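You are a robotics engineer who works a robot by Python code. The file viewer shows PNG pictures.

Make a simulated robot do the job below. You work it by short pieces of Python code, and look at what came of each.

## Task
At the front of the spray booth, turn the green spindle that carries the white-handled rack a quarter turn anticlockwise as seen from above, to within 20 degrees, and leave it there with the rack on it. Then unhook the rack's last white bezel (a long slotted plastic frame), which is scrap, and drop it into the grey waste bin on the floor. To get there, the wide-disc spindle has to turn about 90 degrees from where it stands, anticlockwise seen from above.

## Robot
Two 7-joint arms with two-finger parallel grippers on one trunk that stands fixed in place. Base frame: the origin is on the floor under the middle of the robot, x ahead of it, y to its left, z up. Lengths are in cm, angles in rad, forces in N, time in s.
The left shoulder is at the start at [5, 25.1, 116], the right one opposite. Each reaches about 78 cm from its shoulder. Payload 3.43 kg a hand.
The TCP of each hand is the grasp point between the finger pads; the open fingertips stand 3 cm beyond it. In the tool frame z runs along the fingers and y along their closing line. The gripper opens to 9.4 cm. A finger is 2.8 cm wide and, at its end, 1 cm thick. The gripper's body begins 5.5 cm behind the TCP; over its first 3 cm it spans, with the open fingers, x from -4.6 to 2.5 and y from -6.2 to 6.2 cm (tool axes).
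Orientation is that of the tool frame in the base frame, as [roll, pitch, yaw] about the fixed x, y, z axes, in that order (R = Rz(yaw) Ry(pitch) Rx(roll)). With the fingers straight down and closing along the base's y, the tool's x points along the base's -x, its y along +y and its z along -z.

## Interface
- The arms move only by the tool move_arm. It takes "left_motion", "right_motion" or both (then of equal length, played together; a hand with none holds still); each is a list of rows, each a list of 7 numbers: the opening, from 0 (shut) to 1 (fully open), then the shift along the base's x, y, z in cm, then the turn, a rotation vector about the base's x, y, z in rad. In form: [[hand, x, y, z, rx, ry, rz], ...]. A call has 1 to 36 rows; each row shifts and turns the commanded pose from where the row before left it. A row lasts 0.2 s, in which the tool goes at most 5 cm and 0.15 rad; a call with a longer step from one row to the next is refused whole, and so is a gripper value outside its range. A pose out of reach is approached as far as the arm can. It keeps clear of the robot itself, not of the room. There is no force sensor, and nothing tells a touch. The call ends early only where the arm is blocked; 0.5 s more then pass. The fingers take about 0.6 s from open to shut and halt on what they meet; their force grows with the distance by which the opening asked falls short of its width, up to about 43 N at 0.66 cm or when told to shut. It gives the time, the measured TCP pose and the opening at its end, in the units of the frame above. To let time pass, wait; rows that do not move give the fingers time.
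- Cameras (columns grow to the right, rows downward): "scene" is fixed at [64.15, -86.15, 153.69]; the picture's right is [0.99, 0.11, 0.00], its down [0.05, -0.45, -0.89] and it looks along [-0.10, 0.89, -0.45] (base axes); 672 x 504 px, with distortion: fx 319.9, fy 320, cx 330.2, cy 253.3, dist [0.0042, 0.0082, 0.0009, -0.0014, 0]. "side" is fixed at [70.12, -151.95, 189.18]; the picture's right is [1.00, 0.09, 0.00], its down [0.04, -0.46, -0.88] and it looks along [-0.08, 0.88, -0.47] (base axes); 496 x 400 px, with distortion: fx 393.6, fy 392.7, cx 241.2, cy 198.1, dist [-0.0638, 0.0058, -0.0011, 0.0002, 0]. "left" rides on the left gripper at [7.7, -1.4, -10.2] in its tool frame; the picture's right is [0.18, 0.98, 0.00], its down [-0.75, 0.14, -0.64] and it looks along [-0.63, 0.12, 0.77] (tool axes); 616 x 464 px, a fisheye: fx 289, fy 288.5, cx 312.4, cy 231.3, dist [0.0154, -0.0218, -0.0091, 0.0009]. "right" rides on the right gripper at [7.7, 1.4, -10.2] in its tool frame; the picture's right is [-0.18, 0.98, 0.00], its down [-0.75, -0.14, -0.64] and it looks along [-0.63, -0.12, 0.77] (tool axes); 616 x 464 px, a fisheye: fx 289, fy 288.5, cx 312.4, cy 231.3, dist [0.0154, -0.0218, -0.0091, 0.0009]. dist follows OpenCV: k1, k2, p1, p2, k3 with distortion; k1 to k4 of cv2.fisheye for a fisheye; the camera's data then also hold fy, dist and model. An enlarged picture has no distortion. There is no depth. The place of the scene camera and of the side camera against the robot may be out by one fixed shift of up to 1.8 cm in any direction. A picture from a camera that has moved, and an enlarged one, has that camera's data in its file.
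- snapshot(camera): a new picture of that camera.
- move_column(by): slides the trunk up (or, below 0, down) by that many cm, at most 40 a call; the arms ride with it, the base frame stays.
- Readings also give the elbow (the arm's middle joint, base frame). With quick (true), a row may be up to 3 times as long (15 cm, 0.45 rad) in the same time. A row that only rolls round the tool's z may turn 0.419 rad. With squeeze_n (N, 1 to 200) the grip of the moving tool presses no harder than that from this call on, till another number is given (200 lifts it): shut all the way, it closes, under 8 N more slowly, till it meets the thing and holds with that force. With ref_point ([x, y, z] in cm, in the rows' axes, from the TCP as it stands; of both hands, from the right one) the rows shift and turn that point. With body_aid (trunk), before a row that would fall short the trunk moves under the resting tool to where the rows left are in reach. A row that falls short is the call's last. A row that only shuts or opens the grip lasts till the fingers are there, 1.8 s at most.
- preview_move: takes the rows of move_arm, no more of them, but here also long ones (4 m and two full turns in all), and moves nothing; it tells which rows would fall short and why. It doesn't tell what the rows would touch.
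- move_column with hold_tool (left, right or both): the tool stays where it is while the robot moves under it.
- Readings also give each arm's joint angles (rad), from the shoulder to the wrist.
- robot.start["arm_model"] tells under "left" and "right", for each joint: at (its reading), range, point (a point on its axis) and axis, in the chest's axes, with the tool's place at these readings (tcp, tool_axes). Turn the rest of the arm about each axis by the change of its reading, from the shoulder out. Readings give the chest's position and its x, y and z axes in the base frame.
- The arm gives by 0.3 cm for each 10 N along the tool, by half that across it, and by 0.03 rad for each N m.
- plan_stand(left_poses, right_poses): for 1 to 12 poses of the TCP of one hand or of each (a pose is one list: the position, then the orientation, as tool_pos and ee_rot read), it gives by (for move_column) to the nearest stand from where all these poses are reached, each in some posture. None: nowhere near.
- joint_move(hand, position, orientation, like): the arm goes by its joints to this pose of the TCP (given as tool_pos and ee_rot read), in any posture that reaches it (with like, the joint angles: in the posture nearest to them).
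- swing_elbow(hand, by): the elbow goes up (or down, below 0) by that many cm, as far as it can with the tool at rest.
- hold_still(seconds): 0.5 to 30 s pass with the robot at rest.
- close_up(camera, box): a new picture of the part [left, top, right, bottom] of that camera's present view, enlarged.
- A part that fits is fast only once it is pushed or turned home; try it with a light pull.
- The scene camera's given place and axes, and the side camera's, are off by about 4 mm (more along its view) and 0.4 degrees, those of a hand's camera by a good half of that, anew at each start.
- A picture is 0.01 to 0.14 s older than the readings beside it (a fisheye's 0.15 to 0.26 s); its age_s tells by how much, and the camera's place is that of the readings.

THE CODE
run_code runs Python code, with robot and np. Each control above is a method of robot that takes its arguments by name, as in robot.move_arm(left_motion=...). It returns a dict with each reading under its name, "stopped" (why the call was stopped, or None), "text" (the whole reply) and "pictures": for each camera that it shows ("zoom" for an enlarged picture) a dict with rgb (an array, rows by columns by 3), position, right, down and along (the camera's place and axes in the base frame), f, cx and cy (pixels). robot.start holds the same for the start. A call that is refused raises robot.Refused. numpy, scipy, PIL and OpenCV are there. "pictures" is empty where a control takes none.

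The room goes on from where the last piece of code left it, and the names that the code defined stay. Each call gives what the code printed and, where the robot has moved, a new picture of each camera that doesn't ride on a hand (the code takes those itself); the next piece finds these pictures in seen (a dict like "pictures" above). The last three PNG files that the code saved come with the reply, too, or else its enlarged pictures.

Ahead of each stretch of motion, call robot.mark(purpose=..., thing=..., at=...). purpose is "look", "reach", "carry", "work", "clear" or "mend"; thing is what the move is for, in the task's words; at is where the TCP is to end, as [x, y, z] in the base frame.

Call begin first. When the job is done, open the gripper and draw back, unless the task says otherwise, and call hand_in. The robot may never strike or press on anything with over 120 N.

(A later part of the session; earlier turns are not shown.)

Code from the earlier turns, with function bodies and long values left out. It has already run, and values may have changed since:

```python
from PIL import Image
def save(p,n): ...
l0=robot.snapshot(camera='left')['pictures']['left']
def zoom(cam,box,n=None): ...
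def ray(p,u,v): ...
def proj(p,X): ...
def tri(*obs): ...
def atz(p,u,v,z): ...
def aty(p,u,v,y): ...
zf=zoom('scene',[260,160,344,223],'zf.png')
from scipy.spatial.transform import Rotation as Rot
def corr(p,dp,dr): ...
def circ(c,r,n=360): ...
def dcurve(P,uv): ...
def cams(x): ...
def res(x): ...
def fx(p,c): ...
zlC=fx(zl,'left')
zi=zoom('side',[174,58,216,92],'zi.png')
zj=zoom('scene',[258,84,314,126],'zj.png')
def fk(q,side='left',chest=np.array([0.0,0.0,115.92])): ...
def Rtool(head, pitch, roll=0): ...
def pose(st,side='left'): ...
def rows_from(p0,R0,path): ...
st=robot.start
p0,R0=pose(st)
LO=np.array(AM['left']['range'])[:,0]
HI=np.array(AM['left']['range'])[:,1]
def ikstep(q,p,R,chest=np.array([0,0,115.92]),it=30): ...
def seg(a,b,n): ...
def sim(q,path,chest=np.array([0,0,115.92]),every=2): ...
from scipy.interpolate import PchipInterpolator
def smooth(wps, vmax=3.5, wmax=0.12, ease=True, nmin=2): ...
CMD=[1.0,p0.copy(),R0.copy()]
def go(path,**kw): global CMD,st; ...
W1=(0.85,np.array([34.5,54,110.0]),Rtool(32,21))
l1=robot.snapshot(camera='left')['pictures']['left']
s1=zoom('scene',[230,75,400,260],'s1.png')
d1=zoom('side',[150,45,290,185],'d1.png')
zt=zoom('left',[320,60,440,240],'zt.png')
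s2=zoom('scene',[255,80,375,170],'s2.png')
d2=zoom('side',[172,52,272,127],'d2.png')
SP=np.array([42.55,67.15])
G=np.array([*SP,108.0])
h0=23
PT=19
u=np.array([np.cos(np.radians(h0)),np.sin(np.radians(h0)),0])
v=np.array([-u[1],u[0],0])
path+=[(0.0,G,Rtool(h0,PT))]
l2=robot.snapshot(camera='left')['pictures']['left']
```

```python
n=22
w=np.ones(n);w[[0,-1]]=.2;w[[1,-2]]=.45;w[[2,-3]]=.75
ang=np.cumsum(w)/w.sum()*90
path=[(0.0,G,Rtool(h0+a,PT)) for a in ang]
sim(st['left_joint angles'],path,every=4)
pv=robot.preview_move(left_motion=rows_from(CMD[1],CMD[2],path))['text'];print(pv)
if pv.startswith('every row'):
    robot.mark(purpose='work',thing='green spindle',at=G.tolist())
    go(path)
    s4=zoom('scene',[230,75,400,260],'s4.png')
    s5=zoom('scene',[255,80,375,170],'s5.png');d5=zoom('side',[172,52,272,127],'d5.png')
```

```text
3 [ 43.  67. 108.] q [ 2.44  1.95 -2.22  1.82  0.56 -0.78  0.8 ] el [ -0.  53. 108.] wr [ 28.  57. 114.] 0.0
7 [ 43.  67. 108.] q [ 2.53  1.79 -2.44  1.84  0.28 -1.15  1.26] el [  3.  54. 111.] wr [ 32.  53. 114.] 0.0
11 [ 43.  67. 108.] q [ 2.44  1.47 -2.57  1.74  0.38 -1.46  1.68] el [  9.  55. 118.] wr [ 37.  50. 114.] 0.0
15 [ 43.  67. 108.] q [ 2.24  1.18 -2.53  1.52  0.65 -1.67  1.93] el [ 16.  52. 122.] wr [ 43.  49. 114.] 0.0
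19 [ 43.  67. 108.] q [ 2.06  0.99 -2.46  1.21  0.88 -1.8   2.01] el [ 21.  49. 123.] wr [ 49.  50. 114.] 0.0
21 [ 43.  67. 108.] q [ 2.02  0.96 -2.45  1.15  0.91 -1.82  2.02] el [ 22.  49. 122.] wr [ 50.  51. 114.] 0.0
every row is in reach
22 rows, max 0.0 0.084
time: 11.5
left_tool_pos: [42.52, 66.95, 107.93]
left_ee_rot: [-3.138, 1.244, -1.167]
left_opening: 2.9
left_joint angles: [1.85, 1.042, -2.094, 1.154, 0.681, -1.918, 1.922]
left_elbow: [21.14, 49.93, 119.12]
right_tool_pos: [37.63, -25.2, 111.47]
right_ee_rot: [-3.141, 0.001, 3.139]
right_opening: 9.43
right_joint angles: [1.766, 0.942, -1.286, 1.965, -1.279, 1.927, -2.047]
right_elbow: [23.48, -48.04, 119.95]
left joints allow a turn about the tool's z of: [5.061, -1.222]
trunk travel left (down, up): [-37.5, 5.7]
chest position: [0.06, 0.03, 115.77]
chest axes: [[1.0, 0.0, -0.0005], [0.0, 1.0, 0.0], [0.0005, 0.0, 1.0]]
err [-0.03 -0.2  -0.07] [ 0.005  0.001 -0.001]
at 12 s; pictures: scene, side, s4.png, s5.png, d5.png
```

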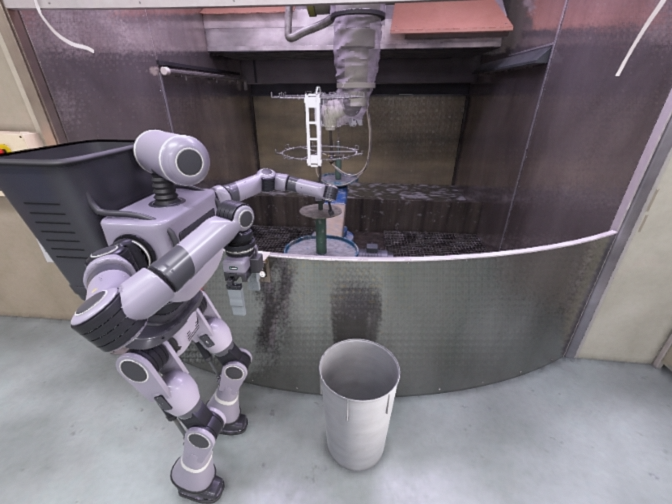

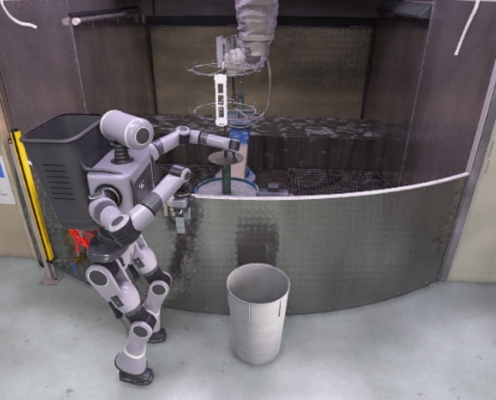

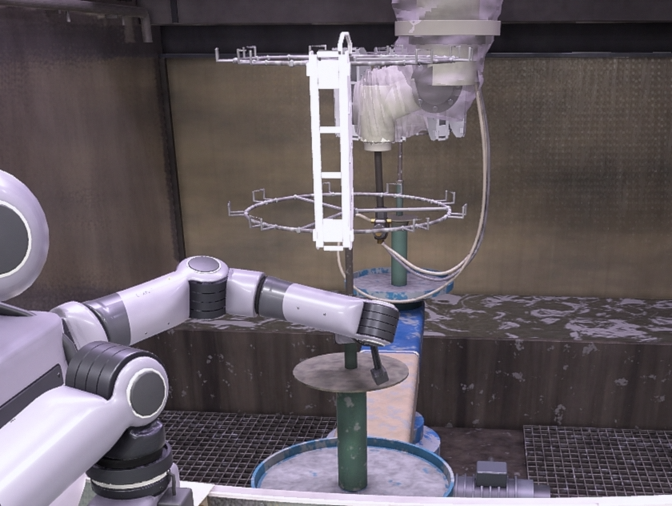

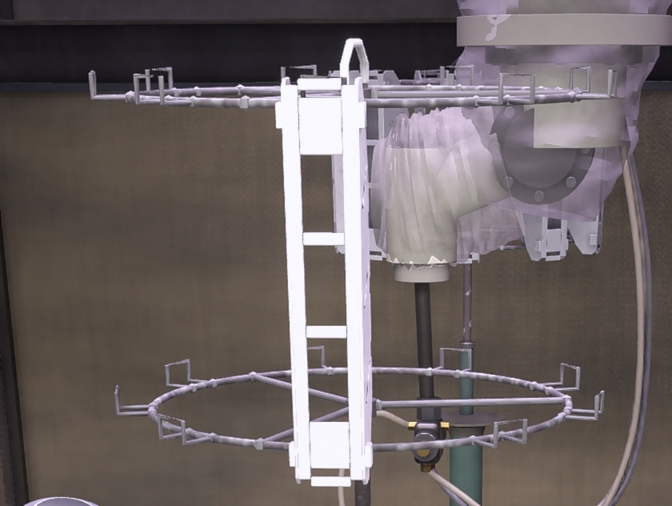

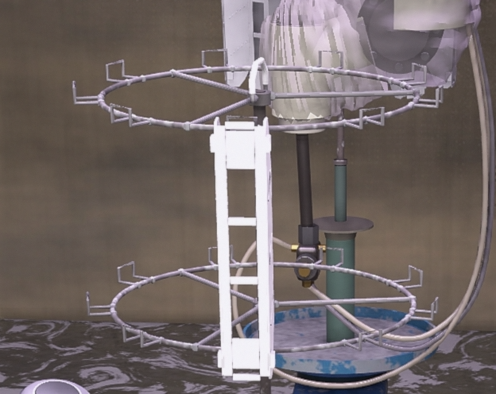

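```python
def az(p,uv,z=128.55,c=(42.25,67.15)):
    X=atz(p,*uv,z);d=X[:2]-c;return round(np.degrees(np.arctan2(d[1],d[0])),1),round(np.hypot(*d),1)
print([az(fx(s2,'scene'),uv) for uv in ((377,442),(517,382),(164,395))])
print([az(fx(s5,'scene'),uv) for uv in ((568,402),(254,377),(260,443))])
print([az(fx(d2,'side'),uv) for uv in ((273,346),(377,278),(128,290))])
print([az(fx(d5,'side'),uv) for uv in ((413,301),(180,272),(196,345))])
e1=zoom('scene',[293,84,333,114],'e1.png');e2=zoom('side',[203,62,239,90],'e2.png');e3=zoom('side',[200,100,240,132],'e3.png')
```

```text
[(np.float64(-76.8), np.float64(16.1)), (np.float64(49.7), np.float64(19.2)), (np.float64(165.9), np.float64(18.3))]
[(np.float64(13.2), np.float64(17.9)), (np.float64(127.9), np.float64(19.4)), (np.float64(-106.7), np.float64(17.7))]
[(np.float64(-78.5), np.float64(16.3)), (np.float64(47.5), np.float64(18.4)), (np.float64(161.4), np.float64(17.6))]
[(np.float64(11.5), np.float64(17.7)), (np.float64(129.4), np.float64(18.7)), (np.float64(-107.5), np.float64(17.0))]
at 12 s; pictures: e1.png, e2.png, e3.png
```

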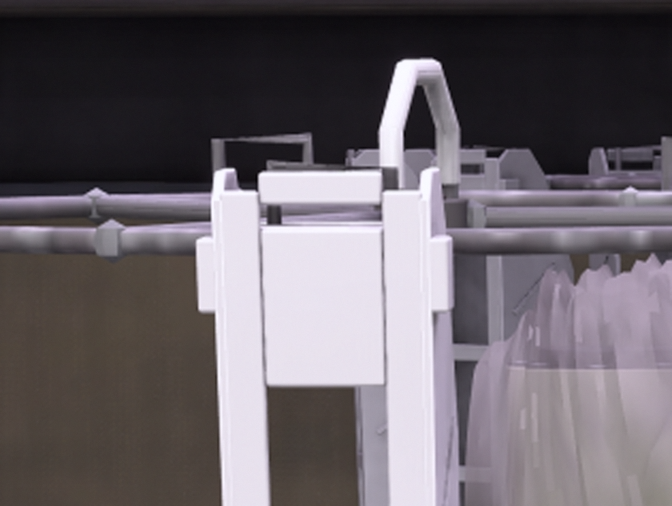

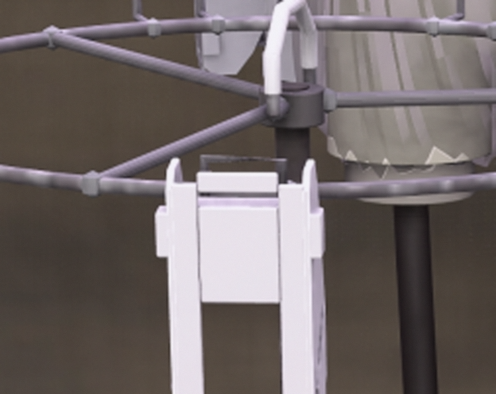

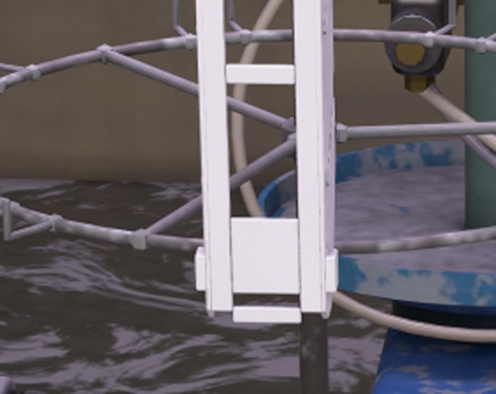

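```python
def crop(p,box,k,n,gamma=1.0):
    im=Image.fromarray(p['rgb']).crop(box);im=im.resize((im.width*k,im.height*k),Image.BICUBIC)
    a=(255*(np.asarray(im)/255.)**gamma).astype(np.uint8)
    if n: Image.fromarray(a).save(n)
    return a
a=crop(s2,(70,340,210,450),5,None,1.3);b=crop(d2,(50,250,190,360),5,None,1.3)
Image.fromarray(np.hstack([a,b])).save('c1.png')
a=crop(zi,(70,60,270,260),3,None,1.5);b=crop(zj,(70,80,270,280),3,None,1.5)
Image.fromarray(np.hstack([a,b])).save('c2.png')
far=zoom('scene',[338,100,368,130],'far.png')
print([az(fx(s5,'scene'),uv) for uv in ((118,412),(172,438),(512,442),(600,414),(570,386),(178,384))])
for uv in ((322,190),(325,385),(213,200),(436,200)): print(aty(fx(e1,'scene'),*uv,44).round(2))
for uv in ((238,182),(240,302),(168,190),(311,190)): print(aty(fx(e2,'side'),*uv,44).round(2))
for uv in ((266,322),(206,305),(326,305)): print(aty(fx(e3,'side'),*uv,44).round(2))
```

```text
[(np.float64(-167.1), np.float64(20.0)), (np.float64(-128.2), np.float64(19.8)), (np.float64(-46.7), np.float64(20.2)), (np.float64(-4.6), np.float64(20.3)), (np.float64(36.5), np.float64(21.5)), (np.float64(149.4), np.float64(20.9))]
[ 43.44  44.   152.9 ]
[ 43.39  44.   148.74]
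[ 40.84  44.   152.7 ]
[ 46.14  44.   152.69]
[ 43.47  44.   153.03]
[ 43.43  44.   148.83]
[ 40.93  44.   152.71]
[ 46.09  44.   152.79]
[ 43.46  44.   126.91]
[ 40.91  44.   127.59]
[ 46.05  44.   127.72]
at 12 s; pictures: c1.png, c2.png, far.png
```

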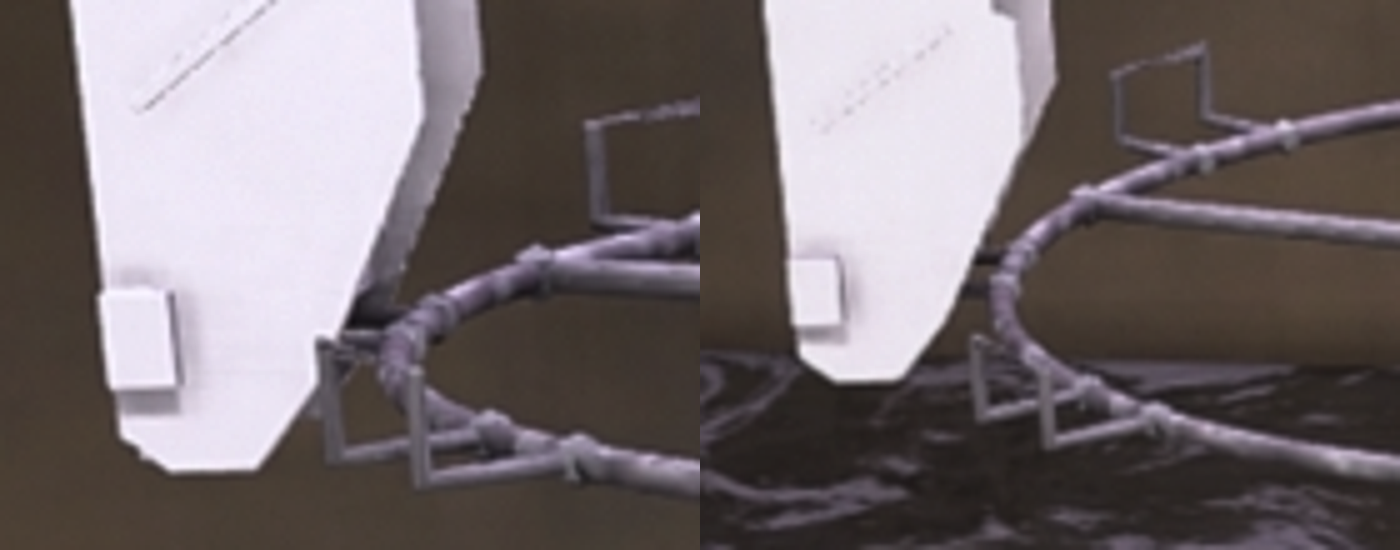

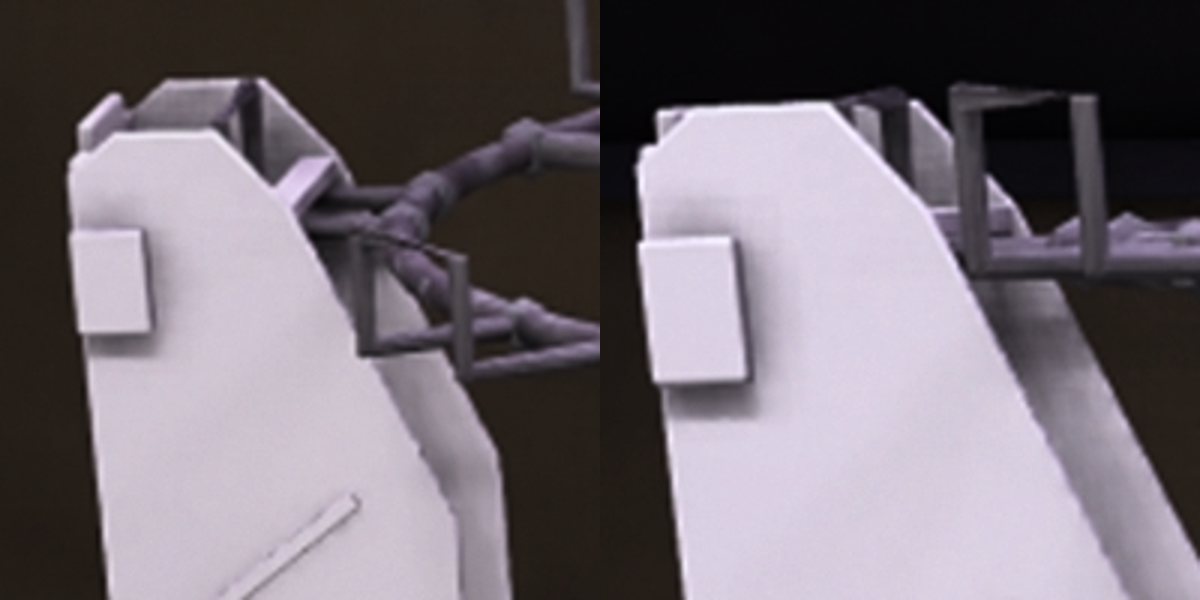

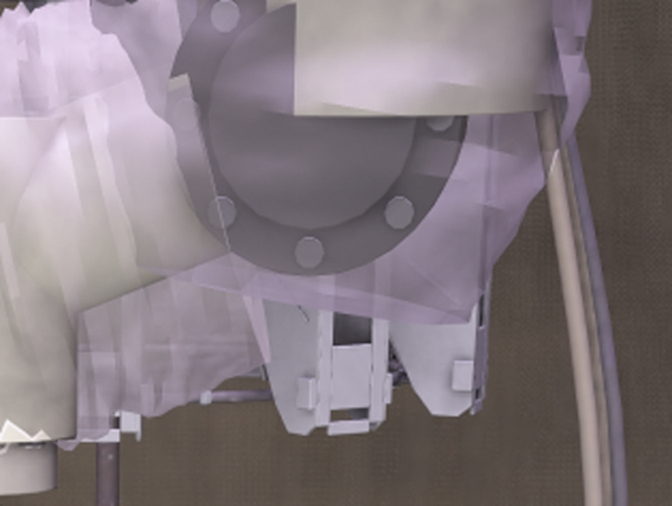

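```python
C0=np.array([42.25,67.15,0])
def prof(p,uv,t,azd=183):
    er=np.array([np.cos(np.radians(azd)),np.sin(np.radians(azd)),0]);et=np.array([-er[1],er[0],0])
    o,d=ray(p,*uv);s=(t-(o-C0)@et)/(d@et);X=o+s*d
    return round(float((X-C0)@er),2),round(float(X[2]),2)
ziC=fx(zi,'side');zjC=fx(zj,'scene');s2C=fx(s2,'scene');d2C=fx(d2,'side')
def c2l(u,v):return (70+u/3,60+v/3)
def c2r(u,v):return (70+(u-600)/3,80+v/3)
print('wall side',[prof(ziC,c2l(*a),2.6) for a in ((70,160),(112,133),(212,133),(290,205),(455,515))])
print('wall scene',[prof(zjC,c2r(*a),2.6) for a in ((640,150),(688,107),(832,102),(927,207),(1125,595))])
print('hook top far',prof(ziC,c2l(250,82),-1.5),prof(zjC,c2r(897,90),-1.5))
print('crossbar far top out/in',prof(ziC,c2l(303,157),-2.3),prof(ziC,c2l(333,157),-2.3),prof(zjC,c2r(1012,208),-2.3),prof(zjC,c2r(1012,235),-2.3))
print('wire/ring',prof(ziC,c2l(400,222),1.5),prof(ziC,c2l(425,190),-1.5))
print('low',[prof(s2C,(70+a/5,340+b/5),2.6) for a,b in ((118,435),(168,470),(260,468),(320,380),(422,115))])
print('low',[prof(d2C,(50+(a-700)/5,250+b/5),2.6) for a,b in ((797,355),(835,382),(902,380),(955,312),(1018,150))])
print('low wires',prof(d2C,(50+(1003-700)/5,250+290/5),1.5),prof(d2C,(50+(1013-700)/5,250+258/5),-1.5))
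print('hook 223', [prof(zjC,c2r(*a),t,223) for a,t in (((965,88),-1.5),((978,270),-1.5),((1085,98),1.5),((1095,272),1.5))])
```

```text
wall side [(22.71, 153.02), (22.01, 153.43), (20.43, 153.44), (19.26, 152.35), (16.92, 147.6)]
wall scene [(22.76, 152.91), (22.13, 153.37), (20.38, 153.41), (19.32, 152.28), (17.24, 148.03)]
hook top far (20.46, 153.56) (20.5, 153.54)
crossbar far top out/in (19.82, 152.27) (19.33, 152.28) (19.35, 152.22) (19.37, 151.92)
wire/ring (17.7, 151.91) (17.75, 151.9)
low [(22.03, 127.19), (21.23, 126.62), (19.67, 126.67), (18.55, 128.1), (16.53, 132.33)]
low [(22.02, 127.3), (21.18, 126.68), (19.62, 126.74), (18.3, 128.34), (16.63, 132.1)]
low wires (17.33, 128.56) (17.53, 128.49)
hook 223 [(20.54, 153.57), (20.54, 151.73), (20.64, 153.47), (20.66, 151.74)]
at 12 s; pictures: none, as the robot has not moved
```

```python
AZ=273;er=np.array([np.cos(np.radians(AZ)),np.sin(np.radians(AZ)),0]);et=np.array([-er[1],er[0],0]);ez=np.array([0,0,1.])
def RZ(r,z,t=0):return C0+r*er+t*et+z*ez
def family(p,R,chest=np.array([0,0,115.92]),n=40):
    out=[];rng=np.random.default_rng(0)
    for k in range(n):
        q,e=ikstep(np.clip(np.array(st['left_joint angles'])+rng.normal(0,.6,7),LO,HI),p,R,chest,it=40)
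        if e<2e-3:
            P=fk(q,chest=chest)[2];out.append((P[3][2],P[3].round(0),q.round(2),np.minimum(q-LO,HI-q).min().round(2)))
    out.sort(key=lambda a:a[0])
    for o in out[::max(1,len(out)//7)]:print('   ',*o[1:])
for pt in (-12,0):
    print('pitch',pt);family(RZ(30,137),Rtool(93,pt))
uo=-Rtool(113,0)[:,2]
for pt in (-12,0):
    wps=[(0.75,G,Rtool(113,PT)),(0.8,G+7*uo,Rtool(108,17)),(0.9,RZ(20,110,2),Rtool(98,8)),(1,RZ(30,121),Rtool(93,pt/2)),(1,RZ(31,130),Rtool(93,pt)),(1,RZ(28,137),Rtool(93,pt)),(1,RZ(20.5,138),Rtool(93,pt))]
    path=smooth(wps)
    print(pt,robot.preview_move(left_motion=rows_from(CMD[1],CMD[2],path))['text'])
    sim(st['left_joint angles'],path,every=3)
```

```text
pitch -12
    [ 33.  34. 112.] [ 1.37  0.36 -0.65  1.59 -1.29 -2.01  0.35] 0.0
    [ 33.  34. 112.] [ 1.37  0.36 -0.65  1.59 -1.29 -2.01  0.35] 0.0
    [ 33.  34. 112.] [ 1.37  0.36 -0.65  1.59 -1.29 -2.01  0.35] 0.0
    [ 33.  34. 112.] [ 1.37  0.36 -0.65  1.59 -1.29 -2.01  0.35] 0.0
    [ 33.  34. 112.] [ 1.37  0.36 -0.65  1.59 -1.29 -2.01  0.35] 0.0
    [ 33.  34. 112.] [ 1.37  0.36 -0.65  1.59 -1.29 -2.01  0.35] 0.0
    [ 33.  34. 112.] [ 1.37  0.36 -0.65  1.59 -1.29 -2.01  0.35] 0.0
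pitch 0
    [ 34.  24. 111.] [ 1.33 -0.01 -0.22  1.5  -1.62 -1.8   0.3 ] 0.21
    [ 34.  30. 113.] [ 1.4   0.18 -0.44  1.5  -1.4  -2.01  0.31] 0.0
    [ 34.  30. 113.] [ 1.4   0.18 -0.44  1.5  -1.4  -2.01  0.31] 0.0
    [ 34.  30. 113.] [ 1.4   0.18 -0.44  1.5  -1.4  -2.01  0.31] 0.0
-12 left hand would fall short: row 6, 7, 8, 9, 10, 11, 12, 13, 14, 15 (row 6: joint 3, 6 at its end (1 is at the shoulder); short by 0.7 cm and 0.017 rad; another posture of the arm reaches the last pose; with body_aid the robot looks for a place from which the rows are in reach)
2 [ 45.  61. 108.] q [ 1.84  0.96 -2.09  1.27  0.7  -2.01  2.  ] el [ 23.  48. 120.] wr [ 51.  44. 114.] 0.002
5 [ 45.  51. 109.] q [ 2.13  0.68 -2.57  1.57  1.09 -2.01  2.33] el [ 26.  43. 127.] wr [ 49.  32. 113.] 0.016
8 [ 45.  42. 113.] q [ 2.24  0.42 -2.57  1.7   1.28 -2.01  2.45] el [ 28.  36. 132.] wr [ 46.  21. 116.] 0.208
11 [ 44.  37. 122.] q [ 2.45  0.19 -2.57  1.76  1.39 -2.01  2.35] el [ 25.  30. 137.] wr [ 43.  14. 122.] 0.333
14 [ 44.  36. 132.] q [ 2.61  0.17 -2.57  1.68  1.26 -2.01  2.05] el [ 21.  29. 141.] wr [ 43.  13. 130.] 0.35
17 [ 44.  42. 138.] q [ 2.68  0.4  -2.57  1.62  0.93 -2.01  1.77] el [ 19.  36. 140.] wr [ 44.  21. 135.] 0.246
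19 [ 43.  47. 138.] q [ 2.67  0.55 -2.57  1.62  0.75 -2.01  1.68] el [ 18.  40. 138.] wr [ 44.  27. 135.] 0.184
0 left hand would fall short: row 6, 7, 8, 9, 10, 11, 12, 13, 14, 15 (row 6: joint 3, 6 at its end (1 is at the shoulder); short by 0.9 cm and 0.017 rad; another posture of the arm reaches the last pose; with body_aid the robot looks for a place from which the rows are in reach)
2 [ 45.  61. 108.] q [ 1.84  0.96 -2.09  1.27  0.7  -2.01  2.  ] el [ 23.  48. 120.] wr [ 51.  44. 114.] 0.002
5 [ 45.  51. 109.] q [ 2.13  0.68 -2.57  1.57  1.09 -2.01  2.33] el [ 26.  43. 127.] wr [ 49.  32. 113.] 0.021
8 [ 45.  42. 113.] q [ 2.25  0.43 -2.57  1.71  1.28 -2.01  2.45] el [ 28.  36. 132.] wr [ 46.  21. 116.] 0.185
11 [ 44.  37. 122.] q [ 2.47  0.24 -2.57  1.74  1.43 -2.01  2.33] el [ 24.  31. 138.] wr [ 44.  15. 123.] 0.236
14 [ 44.  36. 132.] q [ 2.64  0.2  -2.57  1.61  1.38 -2.01  2.01] el [ 21.  30. 141.] wr [ 44.  15. 133.] 0.215
17 [ 44.  42. 138.] q [ 2.71  0.38 -2.57  1.52  1.12 -2.01  1.75] el [ 18.  35. 141.] wr [ 44.  22. 139.] 0.146
19 [ 43.  47. 138.] q [ 2.7   0.51 -2.57  1.52  0.97 -2.01  1.68] el [ 18.  39. 139.] wr [ 44.  27. 139.] 0.098
at 12 s; pictures: scene, side
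```

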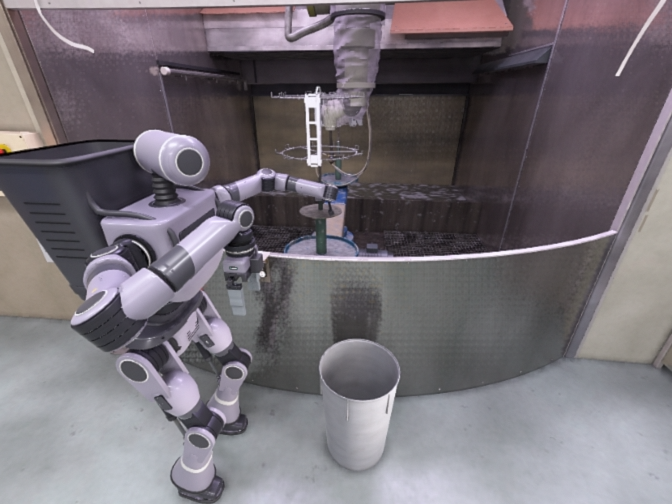

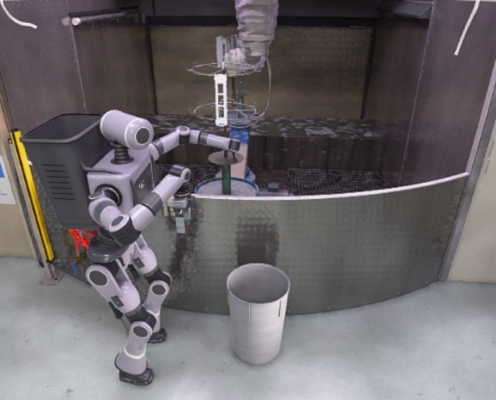

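```python
def swivel(P):
    S,E,W=P[1],P[3],P[5];a=(W-S)/np.linalg.norm(W-S)
    o=np.cross(ez,a);o/=np.linalg.norm(o);up=np.cross(a,o)
    return np.arctan2((E-S)@up,(E-S)@o)
def iksw(q,p,R,psi,chest=np.array([0,0,115.92])):
    q=np.array(q,float)
    def F(q):
        pp,RR,P=fk(q,chest=chest);return np.r_[(pp-p)/30,Rot.from_matrix(RR@R.T).as_rotvec(),swivel(P)-psi]
    for _ in range(25):
        e=F(q)
        if np.linalg.norm(e)<1e-4:break
        J=np.stack([(F(q+1e-4*np.eye(7)[i])-e)/1e-4 for i in range(7)],1)
        d=-J.T@np.linalg.solve(J@J.T+1e-5*np.eye(7),e);q+=d/max(1,np.abs(d).max()/.3)
    return q,np.linalg.norm(e)
print('now',np.degrees(swivel(fk(st['left_joint angles'])[2])))
for name,p,R in (('grasp0',RZ(20.5,139),Rtool(93,0)),('grasp-10',RZ(20.5,139),Rtool(93,-10)),('pre0',RZ(28,139),Rtool(93,0)),('pre-10',RZ(28,138),Rtool(93,-10)),('out',RZ(27,141.5),Rtool(93,5)),('mid',RZ(30,122,-3),Rtool(65,-10)),('mid0',RZ(22,110,-3),Rtool(70,0))):
    print(name);q=st['left_joint angles']
    for ps in (10,-10,-30,-45,-60,-75,-90):
        q,e=iksw(q,p,R,np.radians(ps));print('  ',ps,q.round(2),fk(q)[2][3].round(0),np.minimum(q-LO,HI-q).min().round(2),round(e,3))
```

```text
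now 17.817658816211228
grasp0
   10 [ 2.3   0.77 -1.86  1.5   0.25 -2.31  1.21] [ 22.  44. 131.] -0.3 0.0
   -10 [ 1.97  0.78 -1.37  1.49 -0.23 -2.31  0.88] [ 26.  45. 125.] -0.3 0.0
   -30 [ 1.68  0.68 -0.92  1.49 -0.66 -2.2   0.6 ] [ 29.  43. 120.] -0.2 0.0
   -45 [ 1.53  0.56 -0.64  1.49 -0.93 -2.07  0.45] [ 31.  40. 117.] -0.07 0.0
   -60 [ 1.43  0.41 -0.4   1.49 -1.16 -1.92  0.36] [ 33.  36. 114.] 0.09 0.0
   -75 [ 1.38  0.24 -0.18  1.49 -1.37 -1.75  0.3 ] [ 34.  32. 112.] 0.26 0.0
   -90 [ 1.37  0.06  0.01  1.49 -1.56 -1.57  0.28] [ 34.  27. 112.] 0.44 0.0
grasp-10
   10 [ 2.25  0.82 -1.88  1.58  0.04 -2.28  1.14] [ 22.  46. 129.] -0.27 0.0
   -10 [ 1.89  0.83 -1.36  1.58 -0.41 -2.23  0.82] [ 25.  46. 123.] -0.22 0.0
   -30 [ 1.58  0.72 -0.89  1.58 -0.79 -2.09  0.57] [ 28.  44. 117.] -0.08 0.0
   -45 [ 1.43  0.59 -0.61  1.58 -1.03 -1.94  0.45] [ 30.  41. 114.] 0.07 0.0
   -60 [ 1.33  0.43 -0.37  1.58 -1.23 -1.77  0.36] [ 32.  37. 111.] 0.24 0.0
   -75 [ 1.28  0.25 -0.17  1.58 -1.42 -1.59  0.32] [ 33.  32. 109.] 0.42 0.0
   -90 [ 1.26  0.07  0.02  1.58 -1.6  -1.4   0.31] [ 34.  27. 109.] 0.47 0.0
pre0
   10 [ 2.19  0.61 -1.71  1.47  0.14 -2.47  1.13] [ 26.  40. 130.] -0.46 0.0
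   -10 [ 1.91  0.59 -1.29  1.47 -0.41 -2.43  0.77] [ 29.  40. 125.] -0.43 0.0
   -30 [ 1.67  0.49 -0.9   1.47 -0.86 -2.29  0.49] [ 32.  38. 120.] -0.28 0.0
   -45 [ 1.54  0.36 -0.65  1.47 -1.12 -2.14  0.37] [ 33.  35. 117.] -0.14 0.0
   -60 [ 1.45  0.21 -0.43  1.47 -1.35 -1.98  0.31] [ 34.  31. 114.] 0.03 0.0
   -75 [ 1.39  0.05 -0.22  1.47 -1.55 -1.8   0.28] [ 35.  26. 113.] 0.21 0.0
   -90 [ 1.37 -0.12 -0.02  1.47 -1.74 -1.62  0.3 ] [ 34.  21. 112.] 0.28 0.0
pre-10
   10 [ 2.12  0.66 -1.73  1.57 -0.09 -2.45  1.05] [ 26.  42. 129.] -0.44 0.0
   -10 [ 1.82  0.65 -1.29  1.57 -0.59 -2.36  0.69] [ 29.  41. 123.] -0.36 0.0
   -30 [ 1.56  0.53 -0.89  1.57 -0.99 -2.18  0.46] [ 31.  39. 117.] -0.18 0.0
   -45 [ 1.42  0.4  -0.64  1.57 -1.22 -2.02  0.36] [ 33.  36. 113.] -0.01 0.0
   -60 [ 1.32  0.24 -0.42  1.57 -1.42 -1.83  0.31] [ 34.  32. 110.] 0.17 0.0
   -75 [ 1.26  0.07 -0.23  1.57 -1.6  -1.65  0.3 ] [ 34.  27. 109.] 0.36 0.0
   -90 [ 1.24 -0.11 -0.04  1.57 -1.79 -1.46  0.33] [ 34.  22. 108.] 0.29 0.0
out
   10 [ 2.26  0.58 -1.71  1.35  0.24 -2.42  1.13] [ 25.  40. 132.] -0.41 0.0
   -10 [ 2.01  0.56 -1.3   1.35 -0.28 -2.41  0.8 ] [ 29.  39. 127.] -0.4 0.0
   -30 [ 1.79  0.47 -0.91  1.35 -0.74 -2.3   0.53] [ 31.  37. 123.] -0.3 0.0
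   -45 [ 1.66  0.35 -0.66  1.35 -1.03 -2.18  0.39] [ 33.  34. 120.] -0.17 0.0
   -60 [ 1.58  0.22 -0.43  1.35 -1.27 -2.02  0.32] [ 34.  31. 118.] -0.02 0.0
   -75 [ 1.53  0.06 -0.21  1.35 -1.49 -1.86  0.28] [ 35.  27. 117.] 0.15 0.0
   -90 [ 1.51 -0.1  -0.01  1.35 -1.69 -1.7   0.28] [ 35.  22. 116.] 0.31 0.0
mid
   10 [ 1.9   0.91 -1.82  2.26  0.03 -2.46  1.55] [ 24.  47. 122.] -0.46 0.0
   -10 [ 1.39  0.9  -1.26  2.26 -0.47 -2.39  1.07] [ 25.  47. 113.] -0.38 0.0
   -30 [ 1.    0.74 -0.82  2.26 -0.84 -2.19  0.73] [ 25.  44. 105.] -0.19 0.0
   -45 [ 0.81  0.56 -0.58  2.26 -1.03 -2.    0.56] [25. 40. 99.] 0.01 0.0
   -60 [ 0.69  0.35 -0.41  2.26 -1.17 -1.79  0.45] [24. 35. 95.] 0.22 0.0
   -75 [ 0.61  0.13 -0.27  2.26 -1.28 -1.56  0.37] [23. 29. 93.] 0.25 0.0
   -90 [ 0.56 -0.1  -0.15  2.26 -1.38 -1.33  0.31] [22. 22. 92.] 0.25 0.0
mid0
   10 [ 1.7   1.12 -1.95  2.22  0.1  -2.3   1.89] [ 19.  51. 117.] -0.29 0.0
   -10 [ 0.98  1.11 -1.13  2.22 -0.32 -2.26  1.48] [ 18.  51. 108.] -0.25 0.0
   -30 [ 0.54  0.91 -0.59  2.22 -0.66 -2.11  1.14] [ 16.  48. 100.] -0.1 0.0
   -45 [ 0.39  0.7  -0.35  2.22 -0.86 -1.95  0.94] [16. 44. 95.] 0.06 0.0
   -60 [ 0.32  0.48 -0.19  2.22 -1.01 -1.76  0.8 ] [15. 39. 91.] 0.25 0.0
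   -75 [ 0.29  0.25 -0.06  2.22 -1.13 -1.55  0.68] [15. 32. 89.] 0.29 0.0
   -90 [ 0.29  0.02  0.07  2.22 -1.22 -1.33  0.59] [15. 26. 88.] 0.29 0.0
at 12 s; pictures: none, as the robot has not moved
```

```python
def V(*a):return np.array(a,float)
def cand(hm,pm,pg):
    return [(0.75,G,Rtool(113,PT)),(0.8,G+6.5*uo,Rtool(102,16)),(0.9,V(46.5,50,109),Rtool(78,6)),(1,V(47.5,38.5,114),Rtool(hm+3,pm*0.7)),(1,V(47,35,123),Rtool(hm,pm)),(1,V(45,36,132),Rtool(75,pm)),(1,RZ(28,137),Rtool(93,pg)),(1,RZ(20.5,138),Rtool(93,pg))]
for hm,pm,pg in ((50,-10,-8),(50,-20,-8),(58,-20,-8)):
    path=smooth(cand(hm,pm,pg));print(hm,pm,len(path),robot.preview_move(left_motion=rows_from(CMD[1],CMD[2],path))['text'])
    sim(st['left_joint angles'],path,every=2)
```

```text
50 -10 23 left hand would fall short: row 17, 18, 19, 20 (row 17: joint 3, 6 at its end (1 is at the shoulder); short by 1.1 cm and 0.087 rad; another posture of the arm reaches the last pose; with body_aid the robot looks for a place from which the rows are in reach)
1 [ 44.  64. 108.] q [ 1.86  1.03 -2.1   1.28  0.66 -1.94  1.95] el [ 21.  50. 120.] wr [ 49.  46. 114.] 0.0
3 [ 46.  58. 108.] q [ 1.88  1.03 -2.13  1.56  0.58 -2.    2.01] el [ 21.  50. 120.] wr [ 47.  39. 113.] 0.0
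5 [ 46.  52. 109.] q [ 1.99  0.98 -2.28  1.79  0.53 -2.01  2.09] el [ 22.  49. 122.] wr [ 44.  33. 111.] 0.016
7 [ 47.  46. 110.] q [ 2.11  0.86 -2.45  1.98  0.49 -2.01  2.19] el [ 23.  47. 125.] wr [ 40.  28. 110.] 0.012
9 [ 47.  40. 113.] q [ 2.21  0.72 -2.55  2.12  0.43 -2.01  2.27] el [ 24.  44. 128.] wr [ 37.  24. 111.] 0.008
11 [ 47.  36. 118.] q [ 2.35  0.62 -2.55  2.17  0.5  -2.01  2.24] el [ 24.  42. 132.] wr [ 36.  22. 115.] 0.003
13 [ 47.  35. 124.] q [ 2.51  0.62 -2.49  2.18  0.58 -1.97  2.1 ] el [ 21.  41. 135.] wr [ 35.  21. 121.] 0.0
15 [ 46.  35. 129.] q [ 2.63  0.45 -2.53  2.01  0.87 -2.01  2.07] el [ 20.  37. 139.] wr [ 38.  19. 126.] 0.001
17 [ 45.  37. 134.] q [ 2.69  0.29 -2.57  1.77  1.1  -2.01  1.97] el [ 19.  33. 141.] wr [ 41.  17. 131.] 0.122
19 [ 44.  39. 137.] q [ 2.68  0.29 -2.57  1.58  1.12 -2.01  1.83] el [ 19.  32. 141.] wr [ 44.  18. 136.] 0.243
21 [ 43.  45. 138.] q [ 2.69  0.48 -2.57  1.59  0.89 -2.01  1.71] el [ 18.  38. 139.] wr [ 44.  25. 136.] 0.179
22 [ 43.  47. 138.] q [ 2.69  0.53 -2.57  1.59  0.83 -2.01  1.68] el [ 18.  39. 139.] wr [ 44.  27. 136.] 0.156
50 -20 24 left hand would fall short: row 9, 10, 11, 12, 13, 14, 15, 16, 17, 18, 19, 20, 21, 22, 23, 24 (row 9: joint 3, 6 at its end (1 is at the shoulder); short by 0.9 cm and 0.035 rad; another posture of the arm reaches the last pose; with body_aid the robot looks for a place from which the rows are in reach)
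1 [ 44.  64. 108.] q [ 1.86  1.03 -2.1   1.28  0.66 -1.94  1.95] el [ 21.  50. 120.] wr [ 49.  46. 114.] 0.0
3 [ 46.  57. 108.] q [ 1.88  1.03 -2.12  1.56  0.58 -2.    2.01] el [ 21.  50. 120.] wr [ 47.  39. 113.] 0.0
5 [ 46.  52. 109.] q [ 1.99  0.98 -2.27  1.8   0.53 -2.01  2.09] el [ 22.  49. 122.] wr [ 44.  33. 111.] 0.016
7 [ 47.  46. 110.] q [ 2.11  0.84 -2.48  1.97  0.5  -2.01  2.22] el [ 24.  46. 125.] wr [ 40.  28. 110.] 0.016
9 [ 47.  41. 112.] q [ 2.17  0.71 -2.57  2.09  0.38 -2.01  2.3 ] el [ 25.  44. 128.] wr [ 37.  25. 109.] 0.076
11 [ 47.  37. 116.] q [ 2.24  0.61 -2.57  2.14  0.35 -2.01  2.29] el [ 26.  41. 130.] wr [ 36.  22. 111.] 0.145
13 [ 47.  35. 123.] q [ 2.43  0.56 -2.57  2.18  0.4  -2.01  2.2 ] el [ 23.  40. 134.] wr [ 35.  21. 117.] 0.092
15 [ 46.  35. 128.] q [ 2.58  0.45 -2.57  2.08  0.66 -2.01  2.14] el [ 21.  37. 138.] wr [ 37.  19. 122.] 0.104
17 [ 45.  36. 132.] q [ 2.65  0.3  -2.57  1.89  0.91 -2.01  2.05] el [ 20.  33. 140.] wr [ 40.  16. 127.] 0.214
19 [ 44.  38. 136.] q [ 2.68  0.25 -2.57  1.64  1.12 -2.01  1.89] el [ 20.  32. 141.] wr [ 43.  16. 134.] 0.244
21 [ 43.  42. 138.] q [ 2.69  0.38 -2.57  1.59  1.01 -2.01  1.77] el [ 19.  35. 140.] wr [ 44.  21. 136.] 0.217
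23 [ 43.  47. 138.] q [ 2.69  0.53 -2.57  1.59  0.83 -2.01  1.68] el [ 18.  39. 139.] wr [ 44.  27. 136.] 0.156
58 -20 23 left hand would fall short: row 9, 10, 11, 12, 13, 15, 16, 17 (row 9: joint 3, 6 at its end (1 is at the shoulder); short by 2.8 cm and 0.105 rad; another posture of the arm reaches the last pose; with body_aid the robot looks for a place from which the rows are in reach)
1 [ 44.  64. 108.] q [ 1.86  1.03 -2.1   1.28  0.66 -1.94  1.95] el [ 21.  50. 120.] wr [ 50.  46. 114.] 0.0
3 [ 46.  58. 108.] q [ 1.88  1.03 -2.12  1.55  0.58 -1.99  2.  ] el [ 21.  50. 120.] wr [ 47.  39. 113.] 0.0
5 [ 46.  52. 109.] q [ 1.96  1.   -2.23  1.78  0.51 -2.01  2.06] el [ 22.  49. 121.] wr [ 44.  34. 112.] 0.014
7 [ 47.  46. 110.] q [ 2.12  0.8  -2.51  1.93  0.58 -2.01  2.26] el [ 24.  46. 126.] wr [ 41.  28. 110.] 0.022
9 [ 47.  40. 113.] q [ 2.18  0.58 -2.57  2.02  0.57 -2.01  2.38] el [ 27.  40. 129.] wr [ 39.  22. 110.] 0.161
11 [ 47.  37. 117.] q [ 2.29  0.44 -2.57  2.06  0.61 -2.01  2.39] el [ 27.  37. 133.] wr [ 38.  19. 113.] 0.229
13 [ 47.  35. 124.] q [ 2.47  0.43 -2.57  2.09  0.63 -2.01  2.26] el [ 24.  36. 136.] wr [ 37.  18. 118.] 0.159
15 [ 45.  36. 131.] q [ 2.62  0.33 -2.57  1.95  0.85 -2.01  2.1 ] el [ 21.  34. 140.] wr [ 39.  17. 125.] 0.183
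17 [ 44.  37. 135.] q [ 2.67  0.27 -2.57  1.74  1.05 -2.01  1.96] el [ 20.  32. 141.] wr [ 42.  16. 131.] 0.231
19 [ 44.  39. 137.] q [ 2.69  0.29 -2.57  1.59  1.11 -2.01  1.82] el [ 19.  33. 141.] wr [ 44.  18. 136.] 0.242
21 [ 43.  45. 138.] q [ 2.69  0.48 -2.57  1.59  0.89 -2.01  1.71] el [ 18.  38. 139.] wr [ 44.  25. 136.] 0.178
22 [ 43.  47. 138.] q [ 2.69  0.53 -2.57  1.59  0.83 -2.01  1.68] el [ 18.  39. 139.] wr [ 44.  27. 136.] 0.156
at 12 s; pictures: scene, side
```

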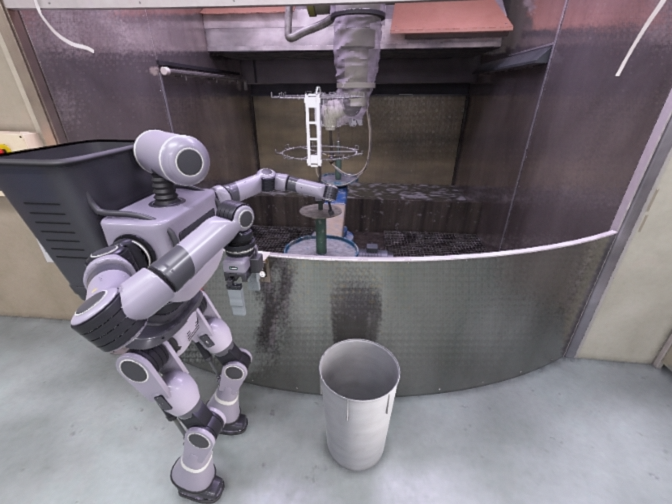

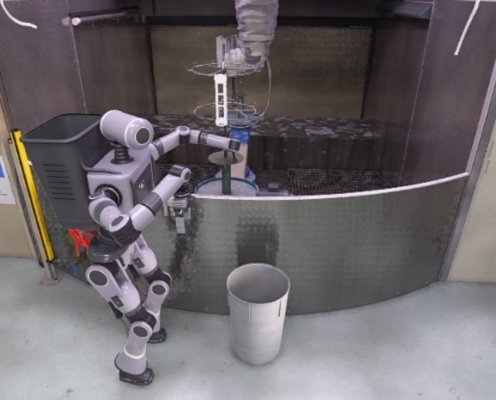

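```python
q=st['left_joint angles']
for ps in (18,0,-15,-30,-45):
    q,e=iksw(q,G,Rtool(113,PT),np.radians(ps));print('  ',ps,q.round(2),fk(q)[2][3].round(0))
def sim2(q,path,every=2,chest=np.array([0,0,115.92])):
    for i,(g,p,R) in enumerate(path):
        q,e=ikstep(q,p,R,chest);P=fk(q,chest=chest)[2]
        if i%every==every-1 or i==len(path)-1: print(i,p.round(0),'q',q.round(2),'el',P[3].round(0),'wr',P[5].round(0),'psi',np.degrees(swivel(P)).round(0),round(e,3))
    return q
L=(1,V(48.5,35.5,121),Rtool(38,-5))
w1=[(0.75,G,Rtool(113,PT)),(0.8,G+6.3*V(0.28,-0.96,0),Rtool(96,17)),(0.9,V(46.5,50,109),Rtool(68,10)),(1,V(48,39.5,113),Rtool(45,2)),L]
path=smooth(w1);print(len(path),robot.preview_move(left_motion=rows_from(CMD[1],CMD[2],path))['text'])
qL=sim2(st['left_joint angles'],path)
q=qL
for ps in (20,0,-15,-30,-45,-55):
    q,e=iksw(q,L[1],L[2],np.radians(ps));print('  ',ps,q.round(2),fk(q)[2][3].round(0))
    if ps==-45:q45=q.copy()
w2=[L,(1,V(45.5,35.5,132),Rtool(72,-7)),(1,RZ(28.5,138),Rtool(93,-8)),(1,RZ(20.5,139),Rtool(93,-8))]
sim2(q45,smooth(w2))
```

```text
18 [ 1.84  1.04 -2.09  1.15  0.68 -1.91  1.92] [ 21.  50. 119.]
   0 [ 1.51  1.08 -1.54  1.15  0.36 -2.    1.76] [ 21.  50. 115.]
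   -15 [ 1.23  1.04 -1.07  1.15  0.08 -2.03  1.61] [ 21.  50. 111.]
   -30 [ 1.03  0.96 -0.68  1.15 -0.21 -2.02  1.45] [ 21.  49. 108.]
   -45 [ 0.92  0.83 -0.37  1.15 -0.49 -1.97  1.3 ] [ 22.  47. 105.]
15 every row is in reach
1 [ 43.  65. 108.] q [ 1.88  1.08 -2.1   1.33  0.64 -1.92  1.94] el [ 20.  51. 120.] wr [ 48.  47. 114.] psi 17.0 0.0
3 [ 45.  60. 108.] q [ 1.92  1.12 -2.12  1.6   0.56 -1.93  1.95] el [ 19.  51. 120.] wr [ 45.  42. 113.] psi 16.0 0.0
5 [ 46.  55. 108.] q [ 1.95  1.13 -2.15  1.82  0.46 -1.92  1.96] el [ 19.  51. 120.] wr [ 42.  37. 113.] psi 15.0 0.0
7 [ 47.  49. 109.] q [ 1.97  1.11 -2.18  2.    0.35 -1.91  1.95] el [ 19.  51. 121.] wr [ 39.  32. 112.] psi 16.0 0.0
9 [ 47.  43. 111.] q [ 2.    1.07 -2.19  2.15  0.25 -1.88  1.93] el [ 20.  50. 121.] wr [ 36.  28. 113.] psi 17.0 0.0
11 [ 48.  38. 114.] q [ 2.05  1.02 -2.18  2.23  0.18 -1.86  1.89] el [ 21.  50. 123.] wr [ 34.  25. 114.] psi 18.0 0.0
13 [ 48.  36. 120.] q [ 2.15  0.99 -2.13  2.25  0.19 -1.84  1.8 ] el [ 21.  49. 125.] wr [ 34.  24. 118.] psi 17.0 0.0
14 [ 48.  36. 121.] q [ 2.17  0.98 -2.12  2.25  0.2  -1.83  1.78] el [ 20.  49. 125.] wr [ 34.  24. 119.] psi 17.0 0.0
   20 [ 2.24  0.96 -2.19  2.25  0.23 -1.82  1.82] [ 20.  48. 126.]
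   0 [ 1.68  1.05 -1.56  2.25  0.   -1.86  1.49] [ 21.  50. 118.]
   -15 [ 1.25  0.99 -1.07  2.25 -0.17 -1.84  1.25] [ 22.  49. 111.]
   -30 [ 0.95  0.84 -0.71  2.25 -0.33 -1.78  1.01] [ 23.  46. 105.]
   -45 [ 0.77  0.65 -0.47  2.25 -0.48 -1.69  0.78] [ 23.  42. 100.]
   -55 [ 0.7   0.51 -0.35  2.25 -0.56 -1.61  0.65] [23. 39. 97.]
1 [ 48.  36. 123.] q [ 0.89  0.59 -0.53  2.2  -0.58 -1.81  0.71] el [ 26.  41. 101.] wr [ 34.  22. 122.] psi -45.0 0.0
3 [ 47.  36. 128.] q [ 1.09  0.51 -0.62  2.06 -0.75 -1.97  0.6 ] el [ 29.  39. 105.] wr [ 37.  20. 125.] psi -43.0 0.0
5 [ 46.  36. 131.] q [ 1.21  0.39 -0.61  1.89 -1.   -2.01  0.45] el [ 32.  35. 107.] wr [ 39.  18. 129.] psi -47.0 0.0
7 [ 44.  37. 136.] q [ 1.33  0.31 -0.59  1.66 -1.23 -2.01  0.35] el [ 33.  33. 111.] wr [ 43.  18. 133.] psi -49.0 0.0
9 [ 44.  39. 138.] q [ 1.41  0.35 -0.57  1.56 -1.26 -1.98  0.34] el [ 33.  34. 113.] wr [ 45.  21. 136.] psi -50.0 0.0
11 [ 43.  45. 139.] q [ 1.39  0.46 -0.48  1.57 -1.17 -1.89  0.37] el [ 32.  37. 113.] wr [ 44.  26. 136.] psi -53.0 0.0
12 [ 43.  47. 139.] q [ 1.38  0.49 -0.46  1.56 -1.15 -1.86  0.39] el [ 32.  38. 113.] wr [ 44.  28. 136.] psi -54.0 0.0
at 12 s; pictures: scene, side
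```

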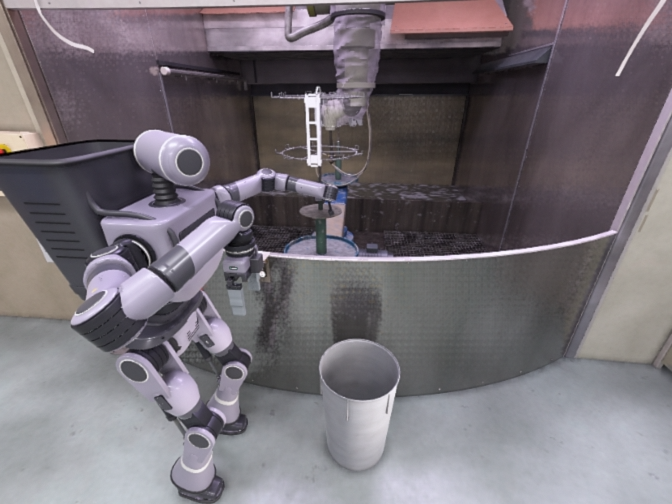

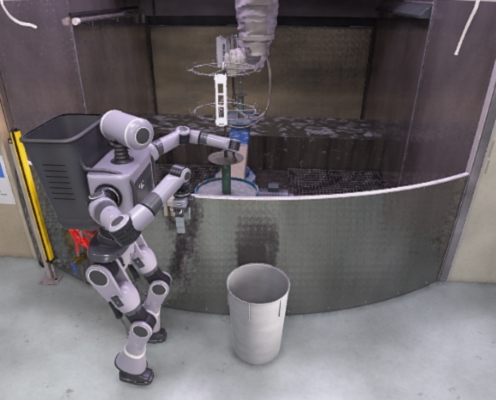

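```python
Rl=Rot.from_euler('xyz',robot.start['left_ee_rot']).as_matrix()
def handcam(p,R):
    c=dict(l0);c['position']=p+R@V(7.7,-1.4,-10.2)
    for k in('right','down','along'):c[k]=R@Rl.T@l0[k]
    return c
for P_,h,pt in ((V(47.5,35.5,122),44,-5),(V(47.5,35.5,124),44,-8),(V(48,35.5,122),40,-10),(V(47.5,35.5,126),44,-8)):
    print(proj(handcam(P_,Rtool(h,pt)),[RZ(19,128,2.6),RZ(19,128,-2.6),RZ(22,127,0),RZ(22.5,140),RZ(22.5,153)]).round(0).tolist())
```

```text
[[419.0, 227.0], [465.0, 266.0], [430.0, 253.0], [369.0, 333.0], [337.0, 370.0]]
[[430.0, 204.0], [478.0, 247.0], [444.0, 231.0], [375.0, 317.0], [341.0, 355.0]]
[[432.0, 229.0], [474.0, 273.0], [440.0, 259.0], [374.0, 328.0], [341.0, 359.0]]
[[441.0, 186.0], [492.0, 230.0], [458.0, 211.0], [383.0, 308.0], [345.0, 351.0]]
at 12 s; pictures: none, as the robot has not moved
```

```python
L=(1,V(49.5,35,123.5),Rtool(31,-6))
print(proj(handcam(L[1],L[2]),[RZ(19,128,2.6),RZ(19,128,-2.6),RZ(22,127,0),RZ(22.5,140)]).round(0).tolist())
w1=[(0.8,G,Rtool(113,PT)),(0.85,G+6.3*V(0.28,-0.96,0),Rtool(96,17)),(0.9,V(46.5,50,109),Rtool(68,10)),(1,V(48.5,39.5,113.5),Rtool(43,2)),L]
path=[(0.8,G,Rtool(113,PT))]+smooth(w1)
pv=robot.preview_move(left_motion=rows_from(CMD[1],CMD[2],path))['text'];print(pv)
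if pv.startswith('every row'):
    robot.mark(purpose='clear',thing='green spindle',at=L[1].tolist())
    go(path)
    l3=robot.snapshot(camera='left')['pictures']['left'];save(l3,'l3.png')
    c=proj(l3,RZ(20,128.5))[0]
    b1=zoom('left',[int(c[0]-55),int(c[1]-55),int(c[0]+55),int(c[1]+55)],'b1.png')
    s6=zoom('scene',[255,80,375,170],'s6.png')
```

```text
[[470.0, 253.0], [511.0, 304.0], [478.0, 284.0], [395.0, 358.0]]
every row is in reach
17 rows, max 3.5 0.124
time: 16.2
left_tool_pos: [49.68, 34.8, 123.7]
left_ee_rot: [-0.046, 1.464, 0.496]
left_opening: 9.33
left_joint angles: [2.203, 1.042, -2.072, 2.246, 0.183, -1.662, 1.707]
left_elbow: [19.15, 49.93, 124.96]
right_tool_pos: [37.58, -25.19, 111.48]
right_ee_rot: [-3.141, 0.001, 3.139]
right_opening: 9.43
right_joint angles: [1.756, 0.948, -1.292, 1.976, -1.288, 1.916, -2.047]
right_elbow: [23.74, -48.22, 120.09]
left joints allow a turn about the tool's z of: [4.887, -1.571]
trunk travel left (down, up): [-37.5, 5.7]
chest position: [0.1, 0.06, 116.03]
chest axes: [[1.0, 0.0, 0.0001], [0.0, 1.0, -0.0001], [-0.0001, 0.0001, 1.0]]
err [ 0.18 -0.2   0.2 ] [-0.003 -0.004  0.001]
at 16 s; pictures: scene, side, l3.png, b1.png, s6.png
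```

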